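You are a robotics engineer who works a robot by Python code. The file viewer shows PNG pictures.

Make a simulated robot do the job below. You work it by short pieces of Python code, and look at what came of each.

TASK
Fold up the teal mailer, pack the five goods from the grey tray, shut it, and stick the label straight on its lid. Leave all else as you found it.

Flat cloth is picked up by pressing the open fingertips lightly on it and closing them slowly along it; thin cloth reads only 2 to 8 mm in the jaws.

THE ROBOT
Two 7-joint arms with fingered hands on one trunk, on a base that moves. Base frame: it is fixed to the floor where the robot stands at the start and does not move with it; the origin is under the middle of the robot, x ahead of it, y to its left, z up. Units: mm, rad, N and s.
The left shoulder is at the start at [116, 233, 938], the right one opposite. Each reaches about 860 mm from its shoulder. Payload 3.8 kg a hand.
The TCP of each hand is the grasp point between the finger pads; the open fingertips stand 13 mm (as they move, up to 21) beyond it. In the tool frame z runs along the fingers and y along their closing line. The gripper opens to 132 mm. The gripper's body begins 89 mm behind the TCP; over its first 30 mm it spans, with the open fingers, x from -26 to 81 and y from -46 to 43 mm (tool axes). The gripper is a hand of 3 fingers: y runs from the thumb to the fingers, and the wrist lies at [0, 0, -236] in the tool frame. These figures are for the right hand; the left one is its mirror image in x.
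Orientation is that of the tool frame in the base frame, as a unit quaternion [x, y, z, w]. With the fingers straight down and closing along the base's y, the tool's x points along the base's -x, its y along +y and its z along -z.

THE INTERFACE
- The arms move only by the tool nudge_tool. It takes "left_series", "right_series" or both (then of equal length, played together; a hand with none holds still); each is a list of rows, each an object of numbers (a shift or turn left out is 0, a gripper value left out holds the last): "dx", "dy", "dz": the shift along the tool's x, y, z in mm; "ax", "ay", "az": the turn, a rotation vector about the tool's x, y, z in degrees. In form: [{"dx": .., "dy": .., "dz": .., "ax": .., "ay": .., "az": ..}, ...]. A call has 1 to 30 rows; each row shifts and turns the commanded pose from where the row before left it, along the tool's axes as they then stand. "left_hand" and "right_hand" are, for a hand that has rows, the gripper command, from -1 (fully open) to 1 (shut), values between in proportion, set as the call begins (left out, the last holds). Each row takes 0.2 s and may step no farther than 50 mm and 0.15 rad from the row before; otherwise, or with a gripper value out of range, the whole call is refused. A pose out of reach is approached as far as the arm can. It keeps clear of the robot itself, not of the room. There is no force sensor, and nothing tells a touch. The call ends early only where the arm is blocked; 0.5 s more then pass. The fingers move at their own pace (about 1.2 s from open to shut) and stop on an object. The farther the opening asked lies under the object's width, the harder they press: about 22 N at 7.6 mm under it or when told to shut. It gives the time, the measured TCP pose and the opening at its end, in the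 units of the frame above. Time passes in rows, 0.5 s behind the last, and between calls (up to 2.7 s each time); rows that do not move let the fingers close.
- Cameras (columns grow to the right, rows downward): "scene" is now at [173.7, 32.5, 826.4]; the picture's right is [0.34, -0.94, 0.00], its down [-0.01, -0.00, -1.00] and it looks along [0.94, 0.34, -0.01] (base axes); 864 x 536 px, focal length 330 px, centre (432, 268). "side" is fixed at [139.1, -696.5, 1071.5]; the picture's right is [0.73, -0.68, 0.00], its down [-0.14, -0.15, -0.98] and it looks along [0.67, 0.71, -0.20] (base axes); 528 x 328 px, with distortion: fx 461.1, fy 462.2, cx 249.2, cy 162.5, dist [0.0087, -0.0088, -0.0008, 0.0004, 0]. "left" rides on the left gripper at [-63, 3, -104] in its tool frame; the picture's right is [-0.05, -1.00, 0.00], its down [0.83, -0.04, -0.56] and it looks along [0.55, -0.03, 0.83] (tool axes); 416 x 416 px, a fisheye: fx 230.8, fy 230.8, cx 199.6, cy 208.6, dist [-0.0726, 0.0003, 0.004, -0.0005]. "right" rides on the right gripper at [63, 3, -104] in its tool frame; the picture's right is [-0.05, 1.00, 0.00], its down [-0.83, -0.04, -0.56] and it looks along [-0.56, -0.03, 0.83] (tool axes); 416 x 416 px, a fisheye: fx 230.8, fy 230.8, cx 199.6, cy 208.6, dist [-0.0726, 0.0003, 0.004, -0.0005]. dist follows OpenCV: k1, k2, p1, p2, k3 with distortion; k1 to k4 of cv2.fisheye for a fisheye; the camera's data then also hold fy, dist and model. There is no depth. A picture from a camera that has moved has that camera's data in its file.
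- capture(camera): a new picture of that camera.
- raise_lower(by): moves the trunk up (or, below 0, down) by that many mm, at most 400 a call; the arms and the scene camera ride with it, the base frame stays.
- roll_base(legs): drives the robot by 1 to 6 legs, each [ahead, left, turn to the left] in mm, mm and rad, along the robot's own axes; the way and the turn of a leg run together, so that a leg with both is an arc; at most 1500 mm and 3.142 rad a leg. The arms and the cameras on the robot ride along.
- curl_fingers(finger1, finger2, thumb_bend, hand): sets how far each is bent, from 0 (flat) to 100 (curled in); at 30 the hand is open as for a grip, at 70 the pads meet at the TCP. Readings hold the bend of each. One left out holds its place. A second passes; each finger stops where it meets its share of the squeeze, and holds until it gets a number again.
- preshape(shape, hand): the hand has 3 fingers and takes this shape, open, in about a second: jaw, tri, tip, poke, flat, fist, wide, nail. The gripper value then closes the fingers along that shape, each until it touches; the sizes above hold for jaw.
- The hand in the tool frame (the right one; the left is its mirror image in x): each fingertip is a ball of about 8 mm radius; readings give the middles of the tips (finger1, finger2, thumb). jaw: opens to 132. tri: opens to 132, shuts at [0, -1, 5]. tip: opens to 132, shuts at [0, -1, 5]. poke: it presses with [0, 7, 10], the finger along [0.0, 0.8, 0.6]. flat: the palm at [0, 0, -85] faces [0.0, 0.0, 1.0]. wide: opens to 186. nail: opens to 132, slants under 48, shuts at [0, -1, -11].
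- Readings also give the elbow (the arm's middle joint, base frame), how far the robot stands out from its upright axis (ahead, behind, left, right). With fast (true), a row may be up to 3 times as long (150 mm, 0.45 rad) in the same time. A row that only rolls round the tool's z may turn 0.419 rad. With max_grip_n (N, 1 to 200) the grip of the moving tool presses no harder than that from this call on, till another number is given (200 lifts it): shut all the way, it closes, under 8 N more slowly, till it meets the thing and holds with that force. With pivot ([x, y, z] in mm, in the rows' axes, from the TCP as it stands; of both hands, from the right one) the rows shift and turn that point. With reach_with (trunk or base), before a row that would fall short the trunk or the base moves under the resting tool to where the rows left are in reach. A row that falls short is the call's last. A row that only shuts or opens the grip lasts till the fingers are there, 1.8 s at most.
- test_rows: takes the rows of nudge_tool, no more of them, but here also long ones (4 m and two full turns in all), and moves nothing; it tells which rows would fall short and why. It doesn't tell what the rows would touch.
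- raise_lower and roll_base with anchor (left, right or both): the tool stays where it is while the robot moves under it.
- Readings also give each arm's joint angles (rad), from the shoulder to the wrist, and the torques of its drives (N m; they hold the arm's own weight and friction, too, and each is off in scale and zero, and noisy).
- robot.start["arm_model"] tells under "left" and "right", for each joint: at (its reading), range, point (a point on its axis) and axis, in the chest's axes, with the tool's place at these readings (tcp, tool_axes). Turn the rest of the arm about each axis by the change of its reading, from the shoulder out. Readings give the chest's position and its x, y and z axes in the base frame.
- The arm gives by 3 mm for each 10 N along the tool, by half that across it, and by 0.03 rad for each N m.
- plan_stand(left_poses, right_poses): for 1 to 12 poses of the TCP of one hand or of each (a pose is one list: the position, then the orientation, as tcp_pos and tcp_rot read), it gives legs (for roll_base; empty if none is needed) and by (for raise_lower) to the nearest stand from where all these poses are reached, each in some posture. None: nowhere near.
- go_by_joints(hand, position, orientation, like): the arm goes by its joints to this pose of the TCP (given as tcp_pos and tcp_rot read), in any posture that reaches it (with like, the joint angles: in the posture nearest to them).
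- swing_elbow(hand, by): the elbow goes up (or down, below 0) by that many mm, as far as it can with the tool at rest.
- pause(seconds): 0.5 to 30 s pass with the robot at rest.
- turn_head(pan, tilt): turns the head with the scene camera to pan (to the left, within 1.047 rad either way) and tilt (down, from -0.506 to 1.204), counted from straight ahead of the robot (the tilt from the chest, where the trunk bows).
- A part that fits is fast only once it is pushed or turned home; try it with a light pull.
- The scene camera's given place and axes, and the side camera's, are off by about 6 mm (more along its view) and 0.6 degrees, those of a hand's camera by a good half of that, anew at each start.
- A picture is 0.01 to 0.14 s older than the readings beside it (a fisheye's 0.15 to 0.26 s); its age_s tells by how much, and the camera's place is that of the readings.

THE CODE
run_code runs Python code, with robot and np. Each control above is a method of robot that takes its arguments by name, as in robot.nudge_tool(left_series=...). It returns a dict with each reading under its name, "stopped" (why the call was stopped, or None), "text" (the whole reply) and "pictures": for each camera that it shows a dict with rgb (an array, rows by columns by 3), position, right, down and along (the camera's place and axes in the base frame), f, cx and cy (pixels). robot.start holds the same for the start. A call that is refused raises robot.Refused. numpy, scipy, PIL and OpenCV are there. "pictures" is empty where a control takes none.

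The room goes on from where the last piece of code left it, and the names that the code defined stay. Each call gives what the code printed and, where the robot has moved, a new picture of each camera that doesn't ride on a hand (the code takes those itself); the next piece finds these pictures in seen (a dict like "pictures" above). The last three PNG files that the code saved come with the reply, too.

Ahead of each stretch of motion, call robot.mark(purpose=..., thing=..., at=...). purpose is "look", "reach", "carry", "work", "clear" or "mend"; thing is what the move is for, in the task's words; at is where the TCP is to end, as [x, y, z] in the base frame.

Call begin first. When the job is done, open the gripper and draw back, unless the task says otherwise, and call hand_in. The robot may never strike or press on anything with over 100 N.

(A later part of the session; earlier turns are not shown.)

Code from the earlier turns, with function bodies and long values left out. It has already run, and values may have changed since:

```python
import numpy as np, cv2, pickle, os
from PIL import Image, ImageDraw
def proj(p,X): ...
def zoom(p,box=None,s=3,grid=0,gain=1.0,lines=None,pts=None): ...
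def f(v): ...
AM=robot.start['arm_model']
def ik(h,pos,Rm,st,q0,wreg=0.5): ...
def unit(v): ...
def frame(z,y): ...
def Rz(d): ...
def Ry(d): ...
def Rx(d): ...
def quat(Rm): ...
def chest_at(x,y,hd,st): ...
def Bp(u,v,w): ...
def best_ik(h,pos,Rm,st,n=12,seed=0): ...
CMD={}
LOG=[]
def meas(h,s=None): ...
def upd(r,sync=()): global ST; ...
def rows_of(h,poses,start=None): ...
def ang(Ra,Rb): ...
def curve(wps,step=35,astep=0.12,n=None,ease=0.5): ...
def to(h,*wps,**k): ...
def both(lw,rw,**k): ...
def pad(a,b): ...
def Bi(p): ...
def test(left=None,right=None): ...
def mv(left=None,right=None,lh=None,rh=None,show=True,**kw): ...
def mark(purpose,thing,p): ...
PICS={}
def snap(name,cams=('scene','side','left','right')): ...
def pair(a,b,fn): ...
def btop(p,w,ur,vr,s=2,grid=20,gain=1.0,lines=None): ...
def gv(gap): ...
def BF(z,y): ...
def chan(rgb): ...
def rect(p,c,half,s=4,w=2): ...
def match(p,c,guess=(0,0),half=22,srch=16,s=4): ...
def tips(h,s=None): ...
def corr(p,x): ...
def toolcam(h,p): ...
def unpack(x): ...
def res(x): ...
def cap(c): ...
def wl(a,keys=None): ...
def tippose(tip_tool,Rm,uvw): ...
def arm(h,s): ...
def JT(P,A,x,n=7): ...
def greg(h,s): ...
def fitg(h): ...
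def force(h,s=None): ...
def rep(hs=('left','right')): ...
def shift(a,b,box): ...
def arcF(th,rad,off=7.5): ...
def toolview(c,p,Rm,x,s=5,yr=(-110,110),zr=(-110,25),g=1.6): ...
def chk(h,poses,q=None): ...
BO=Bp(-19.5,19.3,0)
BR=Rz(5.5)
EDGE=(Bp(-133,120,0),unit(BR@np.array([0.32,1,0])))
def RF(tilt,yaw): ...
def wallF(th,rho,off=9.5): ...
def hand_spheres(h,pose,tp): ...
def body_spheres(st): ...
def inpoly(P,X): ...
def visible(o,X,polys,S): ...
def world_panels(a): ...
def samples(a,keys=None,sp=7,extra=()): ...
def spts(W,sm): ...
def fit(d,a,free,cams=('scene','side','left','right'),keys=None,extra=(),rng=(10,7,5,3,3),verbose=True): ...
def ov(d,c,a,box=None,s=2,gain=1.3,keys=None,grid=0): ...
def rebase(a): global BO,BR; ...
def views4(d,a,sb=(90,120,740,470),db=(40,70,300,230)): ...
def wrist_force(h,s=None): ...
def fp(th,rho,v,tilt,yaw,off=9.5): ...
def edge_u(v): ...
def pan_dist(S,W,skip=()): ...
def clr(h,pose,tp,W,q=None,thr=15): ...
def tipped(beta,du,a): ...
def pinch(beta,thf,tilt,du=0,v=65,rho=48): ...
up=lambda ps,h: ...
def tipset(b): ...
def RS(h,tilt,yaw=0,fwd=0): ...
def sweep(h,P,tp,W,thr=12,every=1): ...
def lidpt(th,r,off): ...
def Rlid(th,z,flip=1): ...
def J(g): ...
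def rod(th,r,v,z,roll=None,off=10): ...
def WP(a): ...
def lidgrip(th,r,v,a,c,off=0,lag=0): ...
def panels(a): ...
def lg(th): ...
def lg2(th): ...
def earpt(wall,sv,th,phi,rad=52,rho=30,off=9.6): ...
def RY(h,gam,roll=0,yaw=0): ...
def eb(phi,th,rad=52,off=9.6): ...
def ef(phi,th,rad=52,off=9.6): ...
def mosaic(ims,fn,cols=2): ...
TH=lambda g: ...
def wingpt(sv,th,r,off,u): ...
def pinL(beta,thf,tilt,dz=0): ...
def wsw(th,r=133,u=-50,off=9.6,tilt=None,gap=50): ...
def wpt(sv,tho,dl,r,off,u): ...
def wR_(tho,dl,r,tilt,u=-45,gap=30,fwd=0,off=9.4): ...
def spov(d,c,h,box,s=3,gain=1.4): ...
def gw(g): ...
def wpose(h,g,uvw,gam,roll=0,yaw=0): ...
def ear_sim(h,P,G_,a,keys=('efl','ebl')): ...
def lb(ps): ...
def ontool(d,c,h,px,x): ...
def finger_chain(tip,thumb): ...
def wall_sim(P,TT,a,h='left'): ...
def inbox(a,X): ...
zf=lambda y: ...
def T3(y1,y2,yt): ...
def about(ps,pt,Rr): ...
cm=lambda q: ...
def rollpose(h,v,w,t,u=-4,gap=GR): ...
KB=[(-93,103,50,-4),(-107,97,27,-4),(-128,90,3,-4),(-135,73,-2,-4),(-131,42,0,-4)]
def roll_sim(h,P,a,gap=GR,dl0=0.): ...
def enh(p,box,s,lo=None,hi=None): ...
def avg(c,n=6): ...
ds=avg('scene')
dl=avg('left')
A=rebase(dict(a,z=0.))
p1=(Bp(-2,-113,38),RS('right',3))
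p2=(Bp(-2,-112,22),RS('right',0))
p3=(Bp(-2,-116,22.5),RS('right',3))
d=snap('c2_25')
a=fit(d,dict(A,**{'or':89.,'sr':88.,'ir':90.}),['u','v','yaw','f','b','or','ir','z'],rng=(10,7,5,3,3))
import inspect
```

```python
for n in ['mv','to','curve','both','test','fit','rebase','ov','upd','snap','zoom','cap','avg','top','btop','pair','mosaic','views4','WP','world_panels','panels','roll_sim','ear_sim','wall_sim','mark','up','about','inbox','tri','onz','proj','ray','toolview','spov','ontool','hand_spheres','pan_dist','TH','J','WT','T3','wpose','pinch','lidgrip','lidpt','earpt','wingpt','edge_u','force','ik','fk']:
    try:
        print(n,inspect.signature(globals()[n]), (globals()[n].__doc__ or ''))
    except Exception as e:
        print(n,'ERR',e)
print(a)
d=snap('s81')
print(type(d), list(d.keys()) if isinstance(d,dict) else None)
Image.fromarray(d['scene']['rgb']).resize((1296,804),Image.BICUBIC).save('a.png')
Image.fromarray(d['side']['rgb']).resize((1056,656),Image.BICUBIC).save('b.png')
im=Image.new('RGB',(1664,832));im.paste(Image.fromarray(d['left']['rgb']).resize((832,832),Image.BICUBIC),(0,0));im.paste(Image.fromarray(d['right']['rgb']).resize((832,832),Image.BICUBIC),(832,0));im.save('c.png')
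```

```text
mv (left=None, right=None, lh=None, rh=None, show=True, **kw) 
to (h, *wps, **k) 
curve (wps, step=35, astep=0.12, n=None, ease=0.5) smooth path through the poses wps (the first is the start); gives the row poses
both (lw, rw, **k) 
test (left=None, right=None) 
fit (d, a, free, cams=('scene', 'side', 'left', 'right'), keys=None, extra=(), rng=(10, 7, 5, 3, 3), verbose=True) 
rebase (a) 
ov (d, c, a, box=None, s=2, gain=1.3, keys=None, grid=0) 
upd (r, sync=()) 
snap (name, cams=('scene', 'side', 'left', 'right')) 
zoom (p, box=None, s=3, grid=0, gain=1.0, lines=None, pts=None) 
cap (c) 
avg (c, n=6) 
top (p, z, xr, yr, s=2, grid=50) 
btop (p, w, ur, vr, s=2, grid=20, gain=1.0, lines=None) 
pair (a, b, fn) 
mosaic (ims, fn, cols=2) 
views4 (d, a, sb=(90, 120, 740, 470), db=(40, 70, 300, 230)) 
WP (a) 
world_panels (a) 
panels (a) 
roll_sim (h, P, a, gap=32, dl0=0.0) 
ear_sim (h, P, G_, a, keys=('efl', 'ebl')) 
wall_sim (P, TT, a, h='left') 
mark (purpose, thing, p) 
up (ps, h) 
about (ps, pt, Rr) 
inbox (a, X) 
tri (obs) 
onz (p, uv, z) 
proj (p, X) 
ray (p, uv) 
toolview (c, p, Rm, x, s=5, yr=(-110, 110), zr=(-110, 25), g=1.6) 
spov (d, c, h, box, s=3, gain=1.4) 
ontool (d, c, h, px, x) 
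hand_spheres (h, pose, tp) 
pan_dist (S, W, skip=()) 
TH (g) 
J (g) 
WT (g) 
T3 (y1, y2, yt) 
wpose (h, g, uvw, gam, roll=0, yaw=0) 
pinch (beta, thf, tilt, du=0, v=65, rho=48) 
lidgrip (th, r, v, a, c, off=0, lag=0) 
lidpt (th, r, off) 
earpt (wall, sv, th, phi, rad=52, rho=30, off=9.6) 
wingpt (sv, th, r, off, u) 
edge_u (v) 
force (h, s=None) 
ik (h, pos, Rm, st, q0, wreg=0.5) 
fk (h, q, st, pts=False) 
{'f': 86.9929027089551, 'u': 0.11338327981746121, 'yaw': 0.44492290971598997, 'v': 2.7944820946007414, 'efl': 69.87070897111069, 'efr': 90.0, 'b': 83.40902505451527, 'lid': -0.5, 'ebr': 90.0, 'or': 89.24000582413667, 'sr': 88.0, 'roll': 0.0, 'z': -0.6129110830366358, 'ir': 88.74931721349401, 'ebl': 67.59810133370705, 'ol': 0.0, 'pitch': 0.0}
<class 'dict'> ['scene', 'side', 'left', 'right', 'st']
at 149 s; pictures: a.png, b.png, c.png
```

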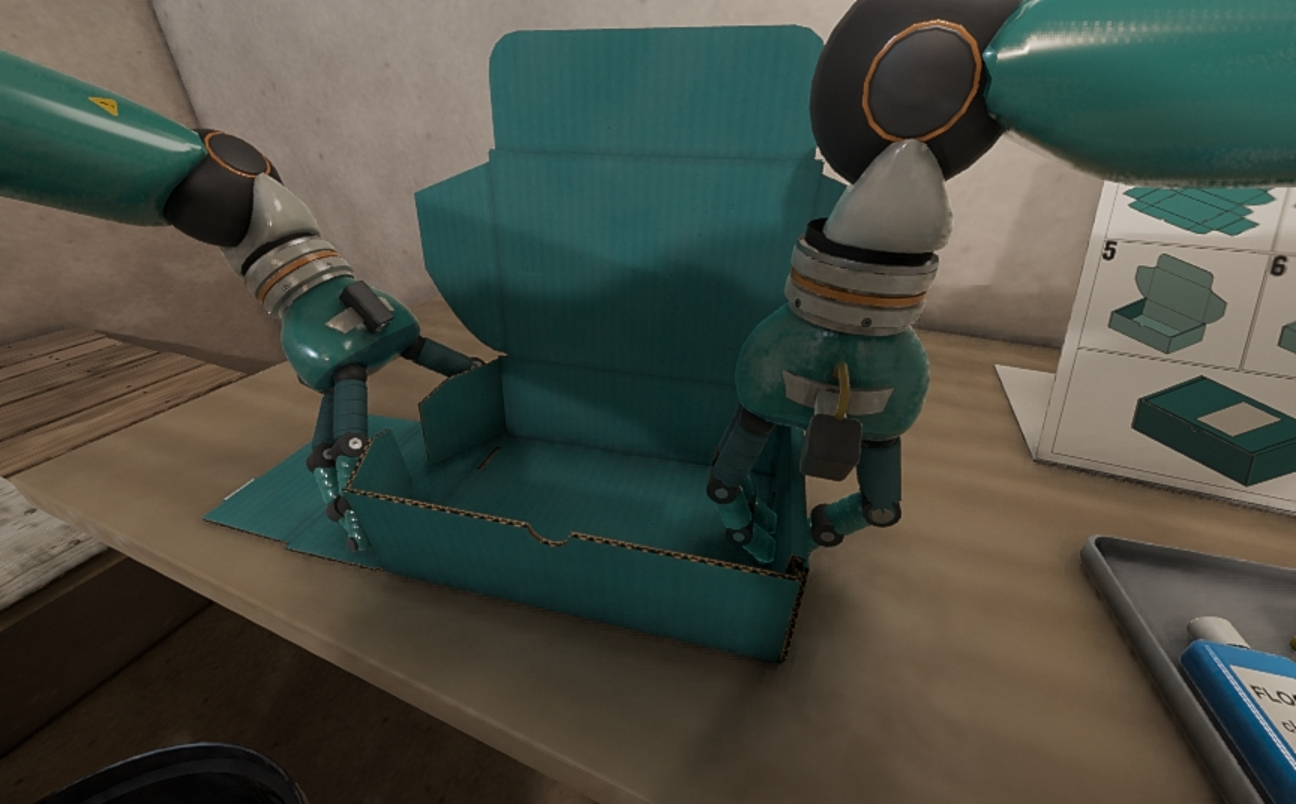

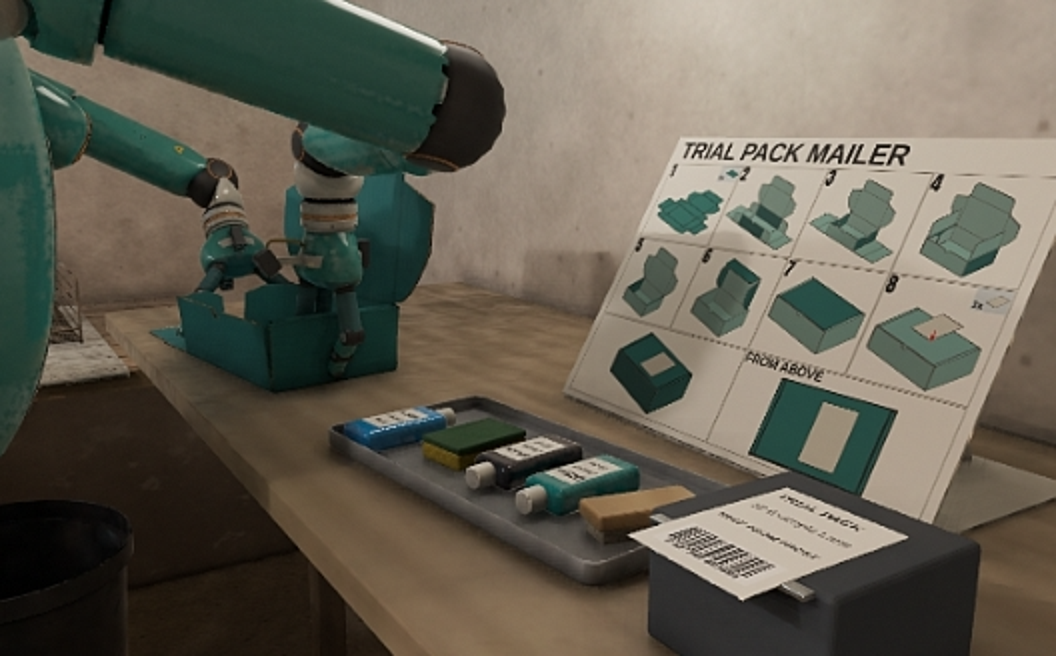

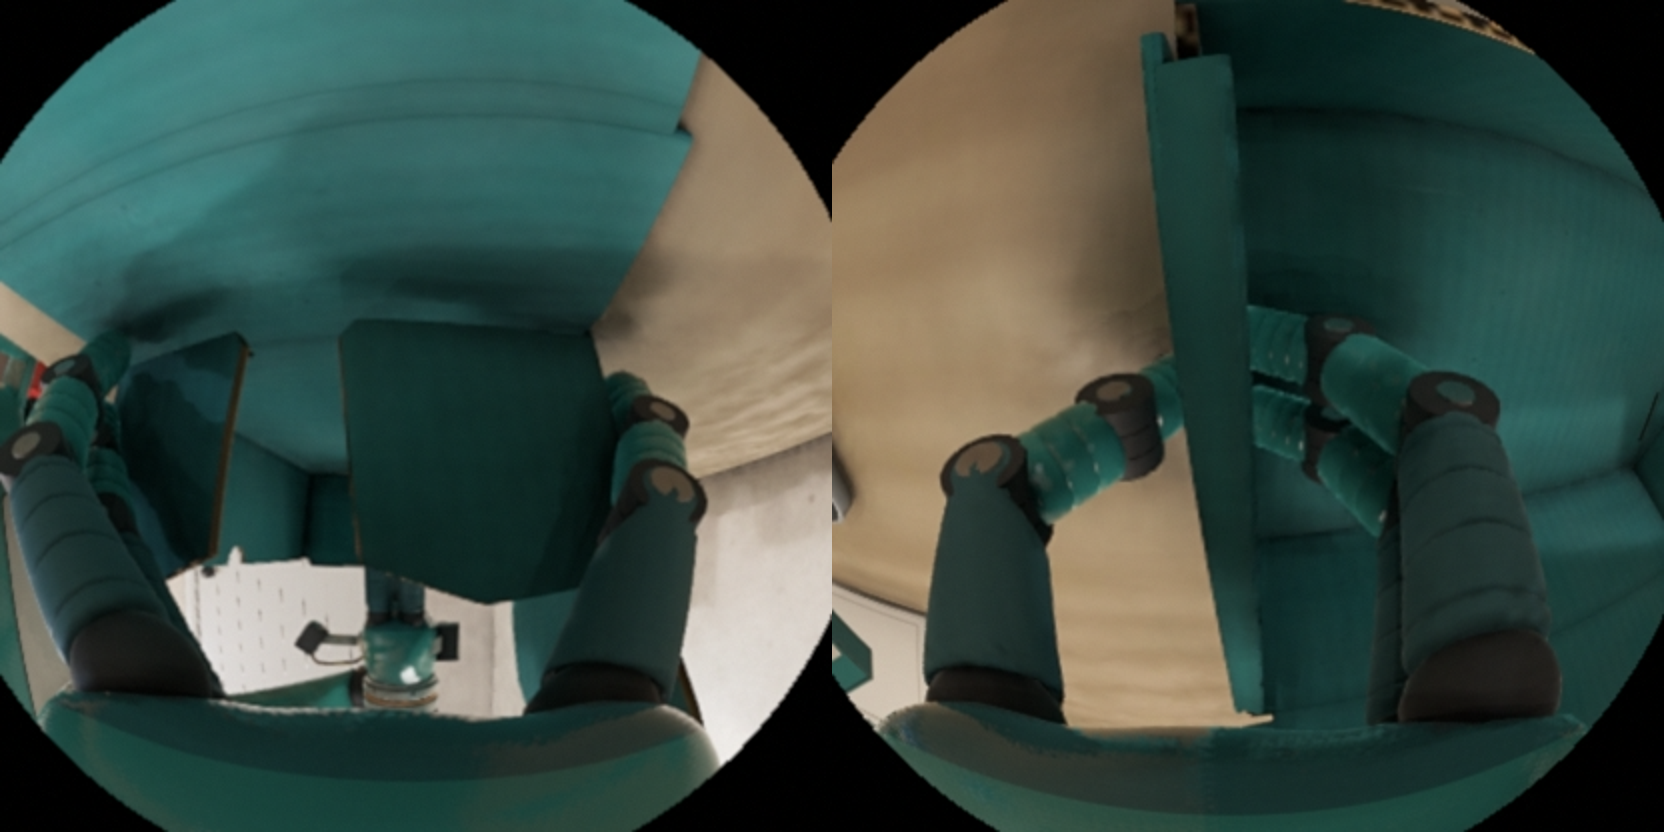

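```python
print([ (k,v['st']['t']) for k,v in PICS.items() if 'st' in v])
print([(v,round(edge_u(v),1)) for v in (-200,-120,0,120,200,274,350)], EDGE)
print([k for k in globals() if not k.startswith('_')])
print(ST.keys())
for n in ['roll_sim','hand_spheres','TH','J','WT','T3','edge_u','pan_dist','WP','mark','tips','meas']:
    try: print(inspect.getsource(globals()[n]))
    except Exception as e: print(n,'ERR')
```

```text
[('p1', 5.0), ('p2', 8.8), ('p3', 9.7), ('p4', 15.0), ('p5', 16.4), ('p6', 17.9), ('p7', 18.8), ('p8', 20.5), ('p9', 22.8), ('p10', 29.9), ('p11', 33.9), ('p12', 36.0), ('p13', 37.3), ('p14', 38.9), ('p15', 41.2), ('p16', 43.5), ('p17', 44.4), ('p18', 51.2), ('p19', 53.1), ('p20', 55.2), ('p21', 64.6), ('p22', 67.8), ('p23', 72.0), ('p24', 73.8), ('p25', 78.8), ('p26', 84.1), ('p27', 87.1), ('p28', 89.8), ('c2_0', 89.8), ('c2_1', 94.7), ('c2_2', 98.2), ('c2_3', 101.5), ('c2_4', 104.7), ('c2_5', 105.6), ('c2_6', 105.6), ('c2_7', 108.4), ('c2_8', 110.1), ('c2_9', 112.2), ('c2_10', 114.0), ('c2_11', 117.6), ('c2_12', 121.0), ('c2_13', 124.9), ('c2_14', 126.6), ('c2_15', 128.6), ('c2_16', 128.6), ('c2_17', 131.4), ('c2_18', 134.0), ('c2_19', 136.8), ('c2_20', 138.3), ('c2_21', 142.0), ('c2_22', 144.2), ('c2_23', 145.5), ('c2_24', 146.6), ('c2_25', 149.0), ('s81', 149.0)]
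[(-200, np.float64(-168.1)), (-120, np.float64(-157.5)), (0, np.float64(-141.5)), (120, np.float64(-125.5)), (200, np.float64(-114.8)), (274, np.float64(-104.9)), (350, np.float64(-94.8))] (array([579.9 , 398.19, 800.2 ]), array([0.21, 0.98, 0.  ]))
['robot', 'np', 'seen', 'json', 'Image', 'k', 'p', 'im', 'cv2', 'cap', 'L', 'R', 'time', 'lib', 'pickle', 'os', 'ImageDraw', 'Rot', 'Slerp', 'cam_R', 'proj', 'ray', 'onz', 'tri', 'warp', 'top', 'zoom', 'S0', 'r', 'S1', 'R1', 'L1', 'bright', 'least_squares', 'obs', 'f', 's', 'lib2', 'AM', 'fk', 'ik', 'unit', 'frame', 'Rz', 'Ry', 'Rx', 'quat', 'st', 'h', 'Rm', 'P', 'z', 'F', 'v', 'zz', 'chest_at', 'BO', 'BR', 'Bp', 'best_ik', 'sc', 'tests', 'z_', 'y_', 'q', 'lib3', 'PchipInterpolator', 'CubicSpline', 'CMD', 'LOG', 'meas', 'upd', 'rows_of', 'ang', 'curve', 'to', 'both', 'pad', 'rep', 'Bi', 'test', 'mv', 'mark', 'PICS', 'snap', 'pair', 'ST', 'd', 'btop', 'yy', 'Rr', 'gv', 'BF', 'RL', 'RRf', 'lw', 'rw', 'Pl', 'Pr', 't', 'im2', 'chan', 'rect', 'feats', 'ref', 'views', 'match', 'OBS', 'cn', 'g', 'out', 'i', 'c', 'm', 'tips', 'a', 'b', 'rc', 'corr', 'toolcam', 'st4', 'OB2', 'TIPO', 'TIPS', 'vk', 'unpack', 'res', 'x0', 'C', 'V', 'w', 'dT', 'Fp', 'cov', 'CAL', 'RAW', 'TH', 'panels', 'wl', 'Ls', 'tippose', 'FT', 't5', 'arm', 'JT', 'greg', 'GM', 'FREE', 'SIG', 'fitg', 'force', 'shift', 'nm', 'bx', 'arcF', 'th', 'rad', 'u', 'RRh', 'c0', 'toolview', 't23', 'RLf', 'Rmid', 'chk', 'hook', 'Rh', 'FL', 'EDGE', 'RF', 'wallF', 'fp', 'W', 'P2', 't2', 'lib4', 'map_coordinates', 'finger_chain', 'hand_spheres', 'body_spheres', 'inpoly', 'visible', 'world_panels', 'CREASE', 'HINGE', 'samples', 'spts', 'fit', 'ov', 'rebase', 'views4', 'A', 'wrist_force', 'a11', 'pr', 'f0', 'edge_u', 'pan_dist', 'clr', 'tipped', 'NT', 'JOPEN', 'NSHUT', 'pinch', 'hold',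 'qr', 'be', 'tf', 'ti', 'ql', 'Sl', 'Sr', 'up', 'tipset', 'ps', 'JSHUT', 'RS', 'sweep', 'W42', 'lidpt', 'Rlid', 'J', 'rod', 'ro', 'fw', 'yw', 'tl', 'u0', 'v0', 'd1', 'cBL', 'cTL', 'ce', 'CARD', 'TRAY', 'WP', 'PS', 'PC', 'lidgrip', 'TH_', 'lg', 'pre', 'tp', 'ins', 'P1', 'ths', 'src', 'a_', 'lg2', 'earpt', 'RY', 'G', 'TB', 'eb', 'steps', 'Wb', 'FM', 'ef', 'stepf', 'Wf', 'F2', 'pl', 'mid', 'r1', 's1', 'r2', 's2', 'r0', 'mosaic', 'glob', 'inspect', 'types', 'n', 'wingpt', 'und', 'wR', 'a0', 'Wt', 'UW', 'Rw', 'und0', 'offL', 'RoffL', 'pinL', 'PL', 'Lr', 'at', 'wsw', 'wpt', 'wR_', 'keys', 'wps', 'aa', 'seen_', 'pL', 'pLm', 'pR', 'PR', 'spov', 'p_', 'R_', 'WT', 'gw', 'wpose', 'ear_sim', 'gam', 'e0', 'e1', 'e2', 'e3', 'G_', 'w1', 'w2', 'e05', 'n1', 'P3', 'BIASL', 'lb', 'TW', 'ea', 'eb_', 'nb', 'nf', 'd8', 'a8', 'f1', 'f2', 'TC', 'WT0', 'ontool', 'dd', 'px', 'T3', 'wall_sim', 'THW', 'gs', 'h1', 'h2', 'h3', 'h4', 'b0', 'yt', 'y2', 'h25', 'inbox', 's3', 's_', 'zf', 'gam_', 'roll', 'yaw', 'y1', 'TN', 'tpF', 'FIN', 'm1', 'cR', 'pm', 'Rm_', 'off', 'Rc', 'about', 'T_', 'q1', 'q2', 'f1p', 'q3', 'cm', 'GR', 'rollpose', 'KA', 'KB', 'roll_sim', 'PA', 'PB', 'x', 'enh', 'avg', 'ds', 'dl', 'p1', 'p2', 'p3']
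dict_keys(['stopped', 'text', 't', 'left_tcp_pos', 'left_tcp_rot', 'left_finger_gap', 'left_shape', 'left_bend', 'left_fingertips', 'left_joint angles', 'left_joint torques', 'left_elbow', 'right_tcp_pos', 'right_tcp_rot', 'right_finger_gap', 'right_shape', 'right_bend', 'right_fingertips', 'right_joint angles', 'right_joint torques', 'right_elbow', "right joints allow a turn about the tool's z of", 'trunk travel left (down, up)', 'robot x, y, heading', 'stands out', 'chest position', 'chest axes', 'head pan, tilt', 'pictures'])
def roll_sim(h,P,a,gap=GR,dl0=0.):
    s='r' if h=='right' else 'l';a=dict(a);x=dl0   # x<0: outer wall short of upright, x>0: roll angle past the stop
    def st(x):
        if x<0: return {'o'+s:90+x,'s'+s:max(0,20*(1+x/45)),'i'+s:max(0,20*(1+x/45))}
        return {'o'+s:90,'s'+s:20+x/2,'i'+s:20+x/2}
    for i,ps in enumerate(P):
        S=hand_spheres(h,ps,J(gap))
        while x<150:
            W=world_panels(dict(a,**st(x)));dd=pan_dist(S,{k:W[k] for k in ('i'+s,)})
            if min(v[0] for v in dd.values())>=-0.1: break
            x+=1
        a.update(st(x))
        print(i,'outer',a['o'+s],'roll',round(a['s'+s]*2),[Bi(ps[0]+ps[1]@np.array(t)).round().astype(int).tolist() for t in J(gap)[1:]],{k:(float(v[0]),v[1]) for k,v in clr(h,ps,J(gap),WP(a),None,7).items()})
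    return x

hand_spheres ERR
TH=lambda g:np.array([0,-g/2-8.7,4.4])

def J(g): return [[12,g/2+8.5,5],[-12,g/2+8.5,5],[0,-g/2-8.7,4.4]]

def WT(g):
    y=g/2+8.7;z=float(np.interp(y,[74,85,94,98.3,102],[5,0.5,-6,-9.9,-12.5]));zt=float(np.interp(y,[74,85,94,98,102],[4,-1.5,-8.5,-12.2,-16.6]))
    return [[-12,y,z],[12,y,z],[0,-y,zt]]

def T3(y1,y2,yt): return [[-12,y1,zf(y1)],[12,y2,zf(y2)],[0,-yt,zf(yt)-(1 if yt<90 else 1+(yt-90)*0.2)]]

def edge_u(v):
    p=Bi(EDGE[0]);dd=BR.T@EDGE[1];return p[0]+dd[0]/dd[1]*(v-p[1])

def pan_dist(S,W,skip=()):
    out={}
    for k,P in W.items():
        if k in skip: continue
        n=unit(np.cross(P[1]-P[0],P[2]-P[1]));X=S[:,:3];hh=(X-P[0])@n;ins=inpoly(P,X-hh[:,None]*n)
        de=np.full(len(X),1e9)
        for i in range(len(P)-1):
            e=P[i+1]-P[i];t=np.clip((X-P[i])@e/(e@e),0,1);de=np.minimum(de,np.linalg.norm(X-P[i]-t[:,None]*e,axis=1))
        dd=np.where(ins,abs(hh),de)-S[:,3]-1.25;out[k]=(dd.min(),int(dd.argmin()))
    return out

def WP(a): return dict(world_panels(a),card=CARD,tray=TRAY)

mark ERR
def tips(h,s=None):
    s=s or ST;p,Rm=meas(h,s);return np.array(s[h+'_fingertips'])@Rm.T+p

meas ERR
at 149 s; pictures: none, as the robot has not moved
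```

```python
ims=[]
for k in ['c2_2','c2_3','c2_4','c2_7','c2_8','c2_9','c2_13','c2_15','c2_17','c2_18','c2_19','c2_20','c2_21','c2_22','c2_24']:
    d_=PICS[k];s_=d_['st']
    im=Image.fromarray(d_['scene']['rgb']).crop((120,100,800,480)).resize((510,285),Image.BICUBIC)
    ImageDraw.Draw(im).text((5,5),k+' t=%s'%s_['t'],fill=(255,255,0));ims.append(im)
    p_,R_=meas('right',s_);zt=BR.T@R_[:,2]
    print(k,s_['t'],'R tcp',Bi(p_).round(),'tilt',round(np.degrees(np.arctan2(zt[1],-zt[2]))),'gap',s_['right_finger_gap'],'tips',[Bi(x).round().astype(int).tolist() for x in tips('right',s_)],'F',force('right',s_))
mosaic(ims,'a.png',cols=3)
print(len(LOG), LOG[-1] if len(LOG) else None)
```

```text
c2_2 98.2 R tcp [ -35. -194.   92.] tilt 35 gap 51.2 tips [[-51, -167, 107], [-28, -163, 108], [-31, -220, 69]] F [ 0.  -2.9 -0.8]
c2_3 101.5 R tcp [ -45. -101.   74.] tilt 4 gap 27.8 tips [[-60, -81, 70], [-36, -77, 69], [-42, -122, 69]] F [ 0.1 -1.7 -0.3]
c2_4 104.7 R tcp [ -49. -102.   70.] tilt 1 gap 8.2 tips [[-62, -99, 67], [-37, -98, 67], [-46, -116, 67]] F [-0.7  3.8 -0.9]
c2_7 108.4 R tcp [ -48. -104.   70.] tilt 1 gap 7.9 tips [[-61, -102, 67], [-35, -99, 66], [-46, -119, 68]] F [0.  0.  1.4]
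c2_8 110.1 R tcp [ -46. -105.   69.] tilt 1 gap 7.9 tips [[-60, -104, 66], [-34, -103, 65], [-44, -121, 67]] F [-0.3 -2.5  1.1]
c2_9 112.2 R tcp [ -46. -105.   69.] tilt 1 gap 8.2 tips [[-59, -103, 65], [-34, -104, 66], [-44, -121, 67]] F [ 0.2 -2.2  1.2]
c2_13 124.9 R tcp [ -47. -104.   68.] tilt 1 gap 8.3 tips [[-59, -103, 65], [-35, -102, 64], [-45, -120, 65]] F [ 1.2 -6.2 13. ]
c2_15 128.6 R tcp [ -47. -105.   70.] tilt 1 gap 16.9 tips [[-59, -99, 67], [-35, -97, 66], [-45, -126, 67]] F [ 0.1 -3.6 -0.2]
c2_17 131.4 R tcp [ -48. -107.   64.] tilt 1 gap 10.3 tips [[-61, -107, 62], [-36, -107, 62], [-48, -125, 62]] F [-0.3 -3.3  7.5]
c2_18 134.0 R tcp [ -49. -107.   64.] tilt 1 gap 10.3 tips [[-61, -107, 62], [-37, -107, 62], [-48, -125, 62]] F [-1.1 -3.7  8. ]
c2_19 136.8 R tcp [ -2. -83. 141.] tilt 58 gap 38.3 tips [[-13, -66, 159], [11, -67, 159], [-2, -97, 113]] F [-1.2 -6.7  0.1]
c2_20 138.3 R tcp [ -2. -83. 141.] tilt 58 gap 39.2 tips [[-14, -66, 159], [11, -66, 159], [-2, -96, 113]] F [-0.1 -5.5  1.8]
c2_21 142.0 R tcp [  -6. -106.   47.] tilt 0 gap 37.7 tips [[-17, -74, 40], [6, -75, 40], [-6, -132, 44]] F [-0.4  1.   1.8]
c2_22 144.2 R tcp [  -4. -114.   43.] tilt 0 gap 19.8 tips [[-16, -101, 41], [8, -101, 39], [-4, -129, 42]] F [-2.4 -3.1  5. ]
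c2_24 146.6 R tcp [  -2. -121.   43.] tilt 11 gap 15.9 tips [[-14, -106, 41], [10, -106, 42], [-2, -132, 41]] F [-1.   1.5 -1. ]
73 {'stopped': None, 'text': "t: 149.0\nleft_tcp_pos: [723.4, 388.3, 818.7]\nleft_tcp_rot: [-0.581, 0.736, -0.236, -0.255]\nleft_finger_gap: 139.6\nleft_shape: fingers\nleft_bend: [22.0, 10.0, 26.0]\nleft_fingertips: [[-12.4, 82.8, -4.0], [12.2, 93.5, -4.9], [0.3, -71.5, 4.6]]\nleft_joint angles: [1.299, 0.983, -1.508, 1.262, -0.754, 1.031, -0.176]\nleft_joint torques: [13.99, 5.31, 5.44, 0.69, 0.3, -0.06, -0.29]\nleft_elbow: [497.3, 632.8, 1131.0]\nright_tcp_pos: [684.4, 152.5, 821.3]\nright_tcp_rot: [0.042, 0.999, 0.024, 0.002]\nright_finger_gap: 14.3\nright_shape: jaw\nright_bend: [70.0, 70.0, 66.0]\nright_fingertips: [[12.4, 9.1, 3.0], [-12.8, 10.1, 3.2], [-0.2, -10.6, 1.0]]\nright_joint angles: [1.269, 0.679, -1.232, 1.735, 1.26, -1.449, -0.103]\nright_joint torques: [15.58, 3.85, 7.5, 1.6, -0.15, 0.74, 0.02]\nright_elbow: [600.8, -145.6, 1085.5]\nright joints allow a turn about the tool's z of: [3.491, -2.967]\ntrunk travel left (down, up): [-474.0, 7.0]\nrobot x, y, heading: [254.2, 178.1, 0.092]\nstands out: [574.0, 280.0, 505.0, 412.0]\nchest position: [241.1, 175.5, 1177.8]\nchest axes: [[0.9835, 0.0911, -0.156], [-0.0922, 0.9957, 0.0001], [0.1553, 0.0143, 0.9878]]\nhead pan, tilt: [0.082, 0.548]", 't': 149.0, 'left_tcp_pos': [723.4, 388.3, 818.7], 'left_tcp_rot': [-0.581, 0.736, -0.236, -0.255], 'left_finger_gap': 139.6, 'left_shape': 'fingers', 'left_bend': [22.0, 10.0, 26.0], 'left_fingertips': [[-12.4, 82.8, -4.0], [12.2, 93.5, -4.9], [0.3, -71.5, 4.6]], 'left_joint angles': [1.299, 0.983, -1.508, 1.262, -0.754, 1.031, -0.176], 'left_joint torques': [13.99, 5.31, 5.44, 0.69, 0.3, -0.06, -0.29], 'left_elbow': [497.3, 632.8, 1131.0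], 'right_tcp_pos': [684.4, 152.5, 821.3], 'right_tcp_rot': [0.042, 0.999, 0.024, 0.002], 'right_finger_gap': 14.3, 'right_shape': 'jaw', 'right_bend': [70.0, 70.0, 66.0], 'right_fingertips': [[12.4, 9.1, 3.0], [-12.8, 10.1, 3.2], [-0.2, -10.6, 1.0]], 'right_joint angles': [1.269, 0.679, -1.232, 1.735, 1.26, -1.449, -0.103], 'right_joint torques': [15.58, 3.85, 7.5, 1.6, -0.15, 0.74, 0.02], 'right_elbow': [600.8, -145.6, 1085.5], "right joints allow a turn about the tool's z of": [3.491, -2.967], 'trunk travel left (down, up)': [-474.0, 7.0], 'robot x, y, heading': [254.2, 178.1, 0.092], 'stands out': [574.0, 280.0, 505.0, 412.0], 'chest position': [241.1, 175.5, 1177.8], 'chest axes': [[0.9835, 0.0911, -0.156], [-0.0922, 0.9957, 0.0001], [0.1553, 0.0143, 0.9878]], 'head pan, tilt': [0.082, 0.548]}
at 149 s; pictures: a.png
```

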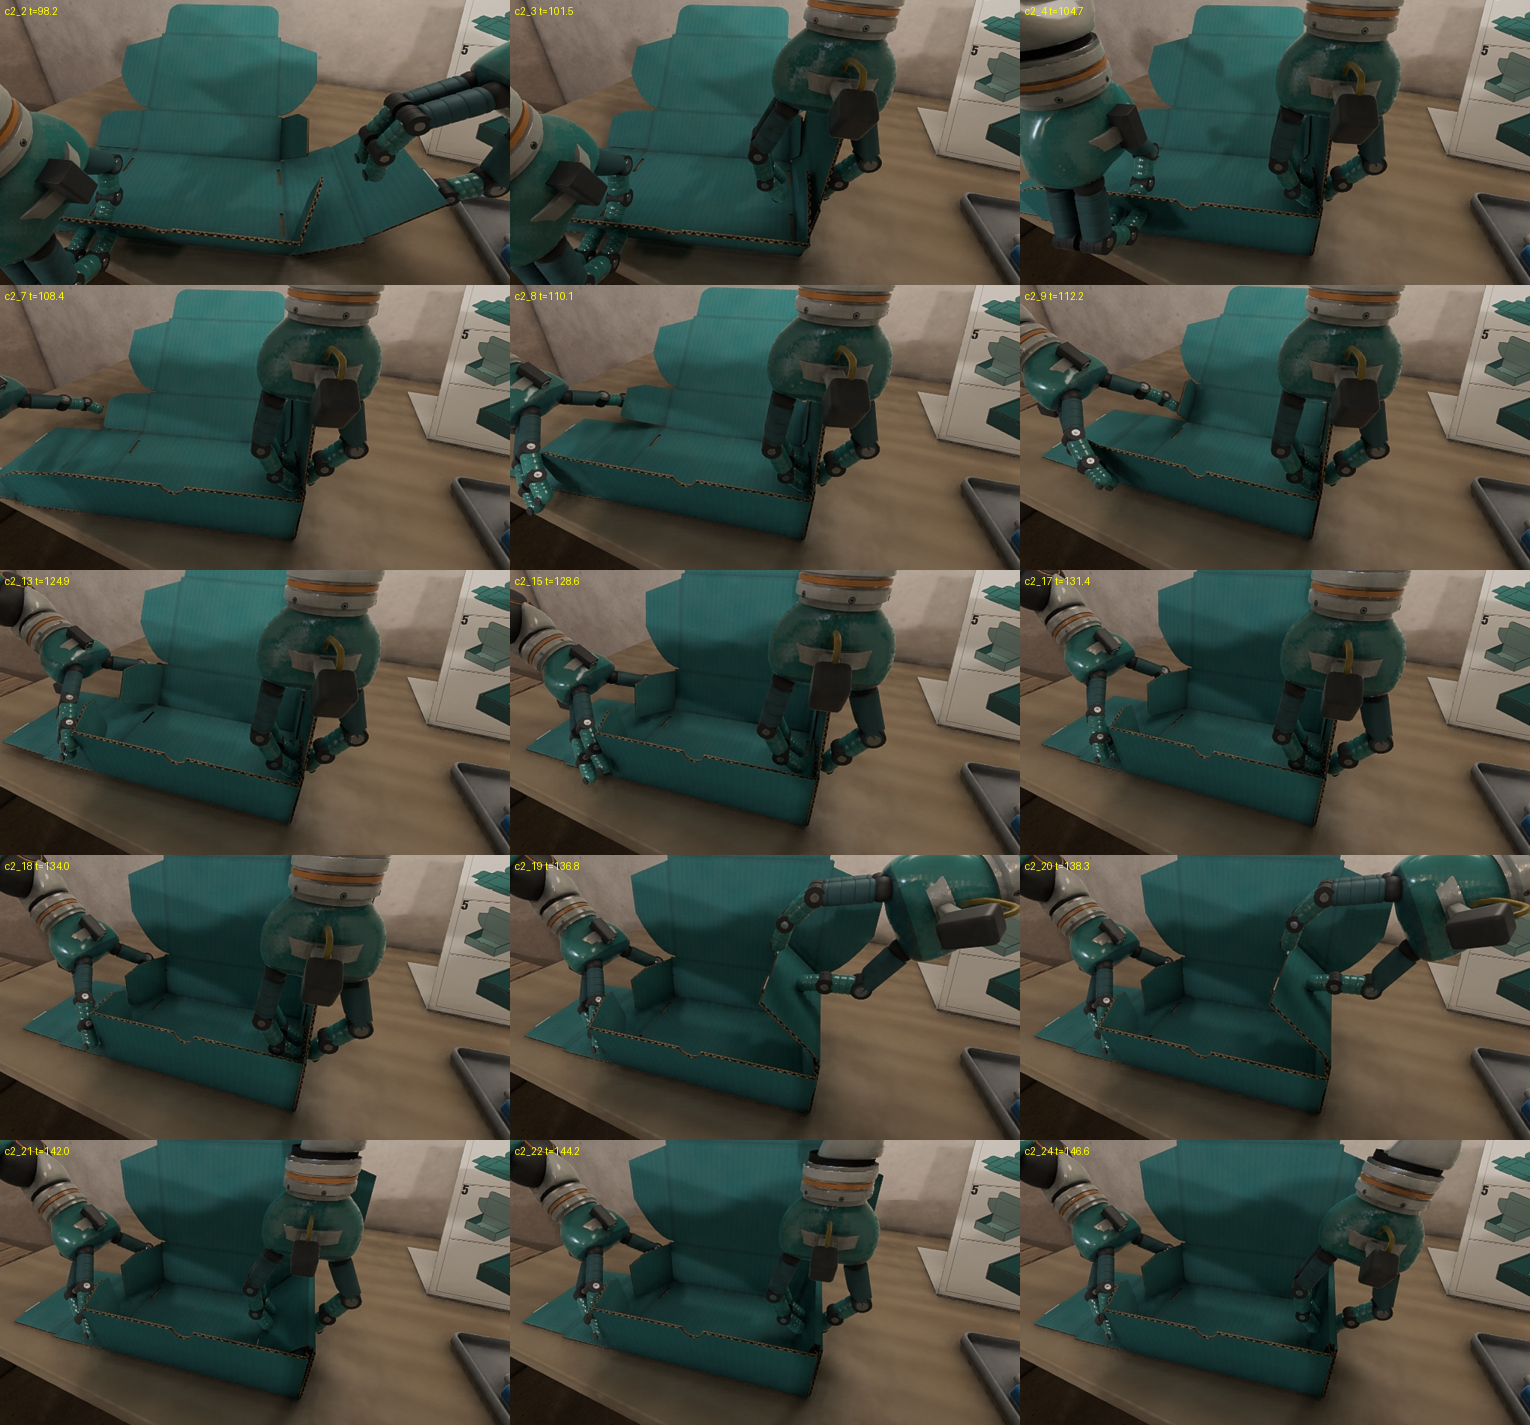

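```python
A=rebase(dict(a,z=0.));print(BO,np.degrees(np.arctan2(BR[1,0],BR[0,0])),A)
W=world_panels(A)
for k in ('efl','ebl','ol','il','dl'): print(k,[Bi(x).round().astype(int).tolist() for x in W[k]])
BO0,BR0=BO.copy(),BR.copy()
def setB(o,R_):
    global BO,BR
    BO=np.array(o,float);BR=R_
def placed(dyaw,du,dv):
    piv=BO0+BR0@np.array([0,-119,0]);Rr=Rz(dyaw)
    return piv+Rr@(BO0-piv)+BR0@np.array([du,dv,0]),Rr@BR0
def Lpath():
    g=50;P=[tippose(TH(g),RS('left',38),(-60,295,-11)),tippose(TH(g),RS('left',38),(-60,256,-11))]
    for tho,dl_,r_,t_,u_ in [(10,8,132,40,-58),(30,18,128,42,-35),(55,20,122,48,-12),(80,20,120,55,-4)]:
        P.append(tippose(TH(32),RS('left',t_),wpt(1,tho,dl_,r_,9.5,u_)))
    P+=[rollpose('left',-95,118,58)]+[rollpose('left',*k) for k in KB]+[(Bp(-2,116,22),RS('left',3))]
    return P
for dyaw,du,dv in [(10,0,0),(5,-33,0),(0,-66,0),(10,-5,-40),(5,-38,-40),(14,22,0)]:
    setB(*placed(dyaw,du,dv));print('---',dyaw,du,dv,BO.round(),'edge u at v=-120,120,274',[round(edge_u(v)) for v in (-120,120,274)])
    P=Lpath();PP=curve([CMD['left'],(Bp(-30,230,120),RS('left',45,-50))]+P)
    q=np.array(ST['left_joint angles']);Q=[]
    for ps in PP:
        q,e=ik('left',ps[0],ps[1],ST,q,0.5);Q.append(np.r_[q,e])
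    Q=np.array(Q);print('min',Q.min(0).round(2),'max',Q.max(0).round(2))
setB(BO0,BR0);print(AM['left']['range'])
```

```text
BO [695.65 271.55 800.2 ] yaw -4.2
[695.65 271.55 800.2 ] -4.203606798429077 {'f': 86.9929027089551, 'u': 0.0, 'yaw': 0.0, 'v': 0.0, 'efl': 69.87070897111069, 'efr': 90.0, 'b': 83.40902505451527, 'lid': -0.5, 'ebr': 90.0, 'or': 89.24000582413667, 'sr': 88.0, 'roll': 0.0, 'z': 0.0, 'ir': 88.74931721349401, 'ebl': 67.59810133370705, 'ol': 0.0, 'pitch': 0.0}
efl [[-76, 118, 4], [-9, 142, 7], [-12, 142, 60], [-36, 134, 71], [-80, 118, 72], [-76, 118, 4]]
ebl [[77, 117, 4], [10, 145, 11], [16, 145, 63], [41, 135, 73], [84, 117, 72], [77, 117, 4]]
ol [[-76, 120, 1], [-76, 194, 1], [76, 194, 1], [76, 120, 1], [-76, 120, 1]]
il [[-72, 200, 1], [-70, 271, 1], [70, 271, 1], [72, 200, 1], [-72, 200, 1]]
dl [[85, 109, 77], [85, 121, 78], [86, 134, 85], [88, 147, 98], [90, 161, 118], [93, 172, 140], [100, 172, 193], [102, 109, 216], [85, 109, 77]]
--- 10 0 0 [675. 271. 800.] edge u at v=-120,120,274 [-165, -87, -37]
min [ 1.31  0.62 -2.57  1.27 -0.94  0.39 -0.13  0.  ] max [ 2.31  1.55 -1.52  1.94 -0.24  1.54  2.51  0.  ]
--- 5 -33 0 [652. 274. 800.] edge u at v=-120,120,274 [-127, -72, -36]
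min [ 1.32  0.64 -2.57  1.27 -1.03  0.38 -0.13  0.  ] max [ 2.3   1.54 -1.52  1.97 -0.26  1.57  2.51  0.  ]
--- 0 -66 0 [630. 276. 800.] edge u at v=-120,120,274 [-92, -58, -37]
min [ 1.32  0.7  -2.53  1.27 -1.18  0.41 -0.13  0.  ] max [ 2.28  1.51 -1.52  2.01 -0.28  1.63  2.55  0.  ]
--- 10 -5 -40 [667. 232. 800.] edge u at v=-120,120,274 [-166, -88, -37]
min [ 1.32  0.49 -2.57  1.28 -0.89  0.35 -0.13  0.  ] max [ 2.37  1.52 -1.52  1.98 -0.28  1.45  2.55  0.  ]
--- 5 -38 -40 [644. 235. 800.] edge u at v=-120,120,274 [-128, -73, -37]
min [ 1.32  0.51 -2.57  1.28 -0.98  0.33 -0.13  0.  ] max [ 2.37  1.51 -1.52  2.   -0.29  1.49  2.55  0.  ]
--- 14 22 0 [689. 269. 800.] edge u at v=-120,120,274 [-193, -96, -33]
min [ 1.31  0.6  -2.57  1.27 -0.91  0.39 -0.13  0.  ] max [ 2.32  1.57 -1.52  1.93 -0.24  1.47  2.55  0.  ]
[[-1.15192, 2.96706], [-0.40143, 2.56563], [-2.56563, 2.56563], [0.03491, 2.51327], [-2.86234, 2.86234], [-2.00713, 2.00713], [-3.00197, 3.00197]]
at 149 s; pictures: none, as the robot has not moved
```

```python
piv=BO0+BR0@np.array([0,-119,0])
Rr=Rz(10.5)
eL=about(CMD['left'],piv,Rr);eR=about(CMD['right'],piv,Rr)
mL=about(CMD['left'],piv,Rz(5.25));mR=about(CMD['right'],piv,Rz(5.25))
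PL=curve([CMD['left'],mL,eL],n=6);PR=curve([CMD['right'],mR,eR],n=6)
print(test(PL,PR))
mark('carry','teal mailer (left wing to the table edge)',eR[0])
r=mv(PL,PR)
setB(*placed(10.5,0,0))
rep()
d=snap('c3_0');a=fit(d,A,['u','v','yaw','f','b','efl','ebl']);print(a)
views4(d,a)
```

```text
every row is in reach
left fingertips at the last pose, as now bent (base frame): [[597.0, 402.0, 808.0], [585.0, 385.0, 823.0], [750.0, 383.0, 819.0]]
right fingertips at the last pose, as now bent (base frame): [[671.0, 161.0, 819.0], [694.0, 164.0, 820.0], [685.0, 142.0, 820.0]]
{'stopped': None, 'text': 'every row is in reach\nleft fingertips at the last pose, as now bent (base frame): [[597.0, 402.0, 808.0], [585.0, 385.0, 823.0], [750.0, 383.0, 819.0]]\nright fingertips at the last pose, as now bent (base frame): [[671.0, 161.0, 819.0], [694.0, 164.0, 820.0], [685.0, 142.0, 820.0]]', 'every row is in reach': '', 'left fingertips at the last pose, as now bent (base frame)': [[597.0, 402.0, 808.0], [585.0, 385.0, 823.0], [750.0, 383.0, 819.0]], 'right fingertips at the last pose, as now bent (base frame)': [[671.0, 161.0, 819.0], [694.0, 164.0, 820.0], [685.0, 142.0, 820.0]], 'pictures': {}}
t 150.8 stopped: None chest [241.2, 175.5, 1177.8]
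left box [-22.2 116.6  19.7] err [1.2 1.4 4.1] fkerr [0.8 2.6 4.1] rot [0.  0.  0.7] F [0.7 3.  4.5] gap 139.5 fingers [23.0, 10.0, 26.0]
   tips [[-104.0, 124.4, 11.1], [-115.8, 106.6, 26.6], [49.6, 116.9, 20.3]] tool [[-11.4, 81.8, -4.0], [12.2, 93.5, -4.9], [0.1, -71.6, 4.1]] q [1.257, 1.168, -1.548, 1.597, -0.803, 0.757, 0.026]
right box [  -2.3 -120.8   22. ] err [ 0.7 -1.5 -0.5] fkerr [ 0.7  0.1 -1.8] rot [-0.   0.1 -0.2] F [-0.5 -2.3  0.3] gap 14.0 jaw [70.0, 70.0, 66.0]
   tips [[-15.9, -113.6, 18.3], [8.6, -108.6, 19.3], [-0.3, -131.2, 20.4]] tool [[12.2, 9.3, 4.2], [-12.8, 10.1, 3.2], [-0.2, -10.6, 1.0]] q [1.279, 0.681, -1.243, 1.723, 1.283, -1.436, -0.291]
t 150.8 stopped: None chest [241.2, 175.5, 1177.8]
left box [ 21.2 116.7  19.7] err [1.4 1.1 4.1] fkerr [1.2 2.4 4.1] rot [0.  0.  0.7] F [1.3 2.8 4.5] gap 139.5 fingers [23.0, 10.0, 26.0]
   tips [[-57.9, 139.3, 11.1], [-72.7, 124.0, 26.6], [91.7, 103.9, 20.3]] tool [[-11.4, 81.8, -4.0], [12.2, 93.5, -4.9], [0.1, -71.6, 4.1]] q [1.257, 1.168, -1.548, 1.597, -0.803, 0.757, 0.026]
right box [  -2.6 -120.4   22. ] err [ 0.4 -1.6 -0.5] fkerr [ 0.7  0.  -1.8] rot [-0.   0.1 -0.2] F [-0.9 -2.2  0.3] gap 14.0 jaw [70.0, 70.0, 66.0]
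   tips [[-14.7, -110.7, 18.3], [10.3, -110.3, 19.3], [-2.5, -130.9, 20.4]] tool [[12.2, 9.3, 4.2], [-12.8, 10.1, 3.2], [-0.2, -10.6, 1.0]] q [1.279, 0.681, -1.243, 1.723, 1.283, -1.436, -0.291]
fit {'u': (0.6, 0.2), 'v': (-1.0, 0.1), 'yaw': (-0.3, 0.1), 'f': (84.3, 0.2), 'b': (83.2, 0.2), 'efl': (70.3, 0.2), 'ebl': (67.0, 0.5)} {'scene': 183, 'side': 152, 'left': 100, 'right': 34} med 0.54
{'f': 84.25983105842582, 'u': 0.5864856910155051, 'yaw': -0.2991926262650467, 'v': -0.971363879105898, 'efl': 70.3120052190115, 'efr': 90.0, 'b': 83.19957988759192, 'lid': -0.5, 'ebr': 90.0, 'or': 89.24000582413667, 'sr': 88.0, 'roll': 0.0, 'z': 0.0, 'ir': 88.74931721349401, 'ebl': 66.97973672418843, 'ol': 0.0, 'pitch': 0.0}
at 151 s; pictures: scene, side, a.png, b.png, c.png
```

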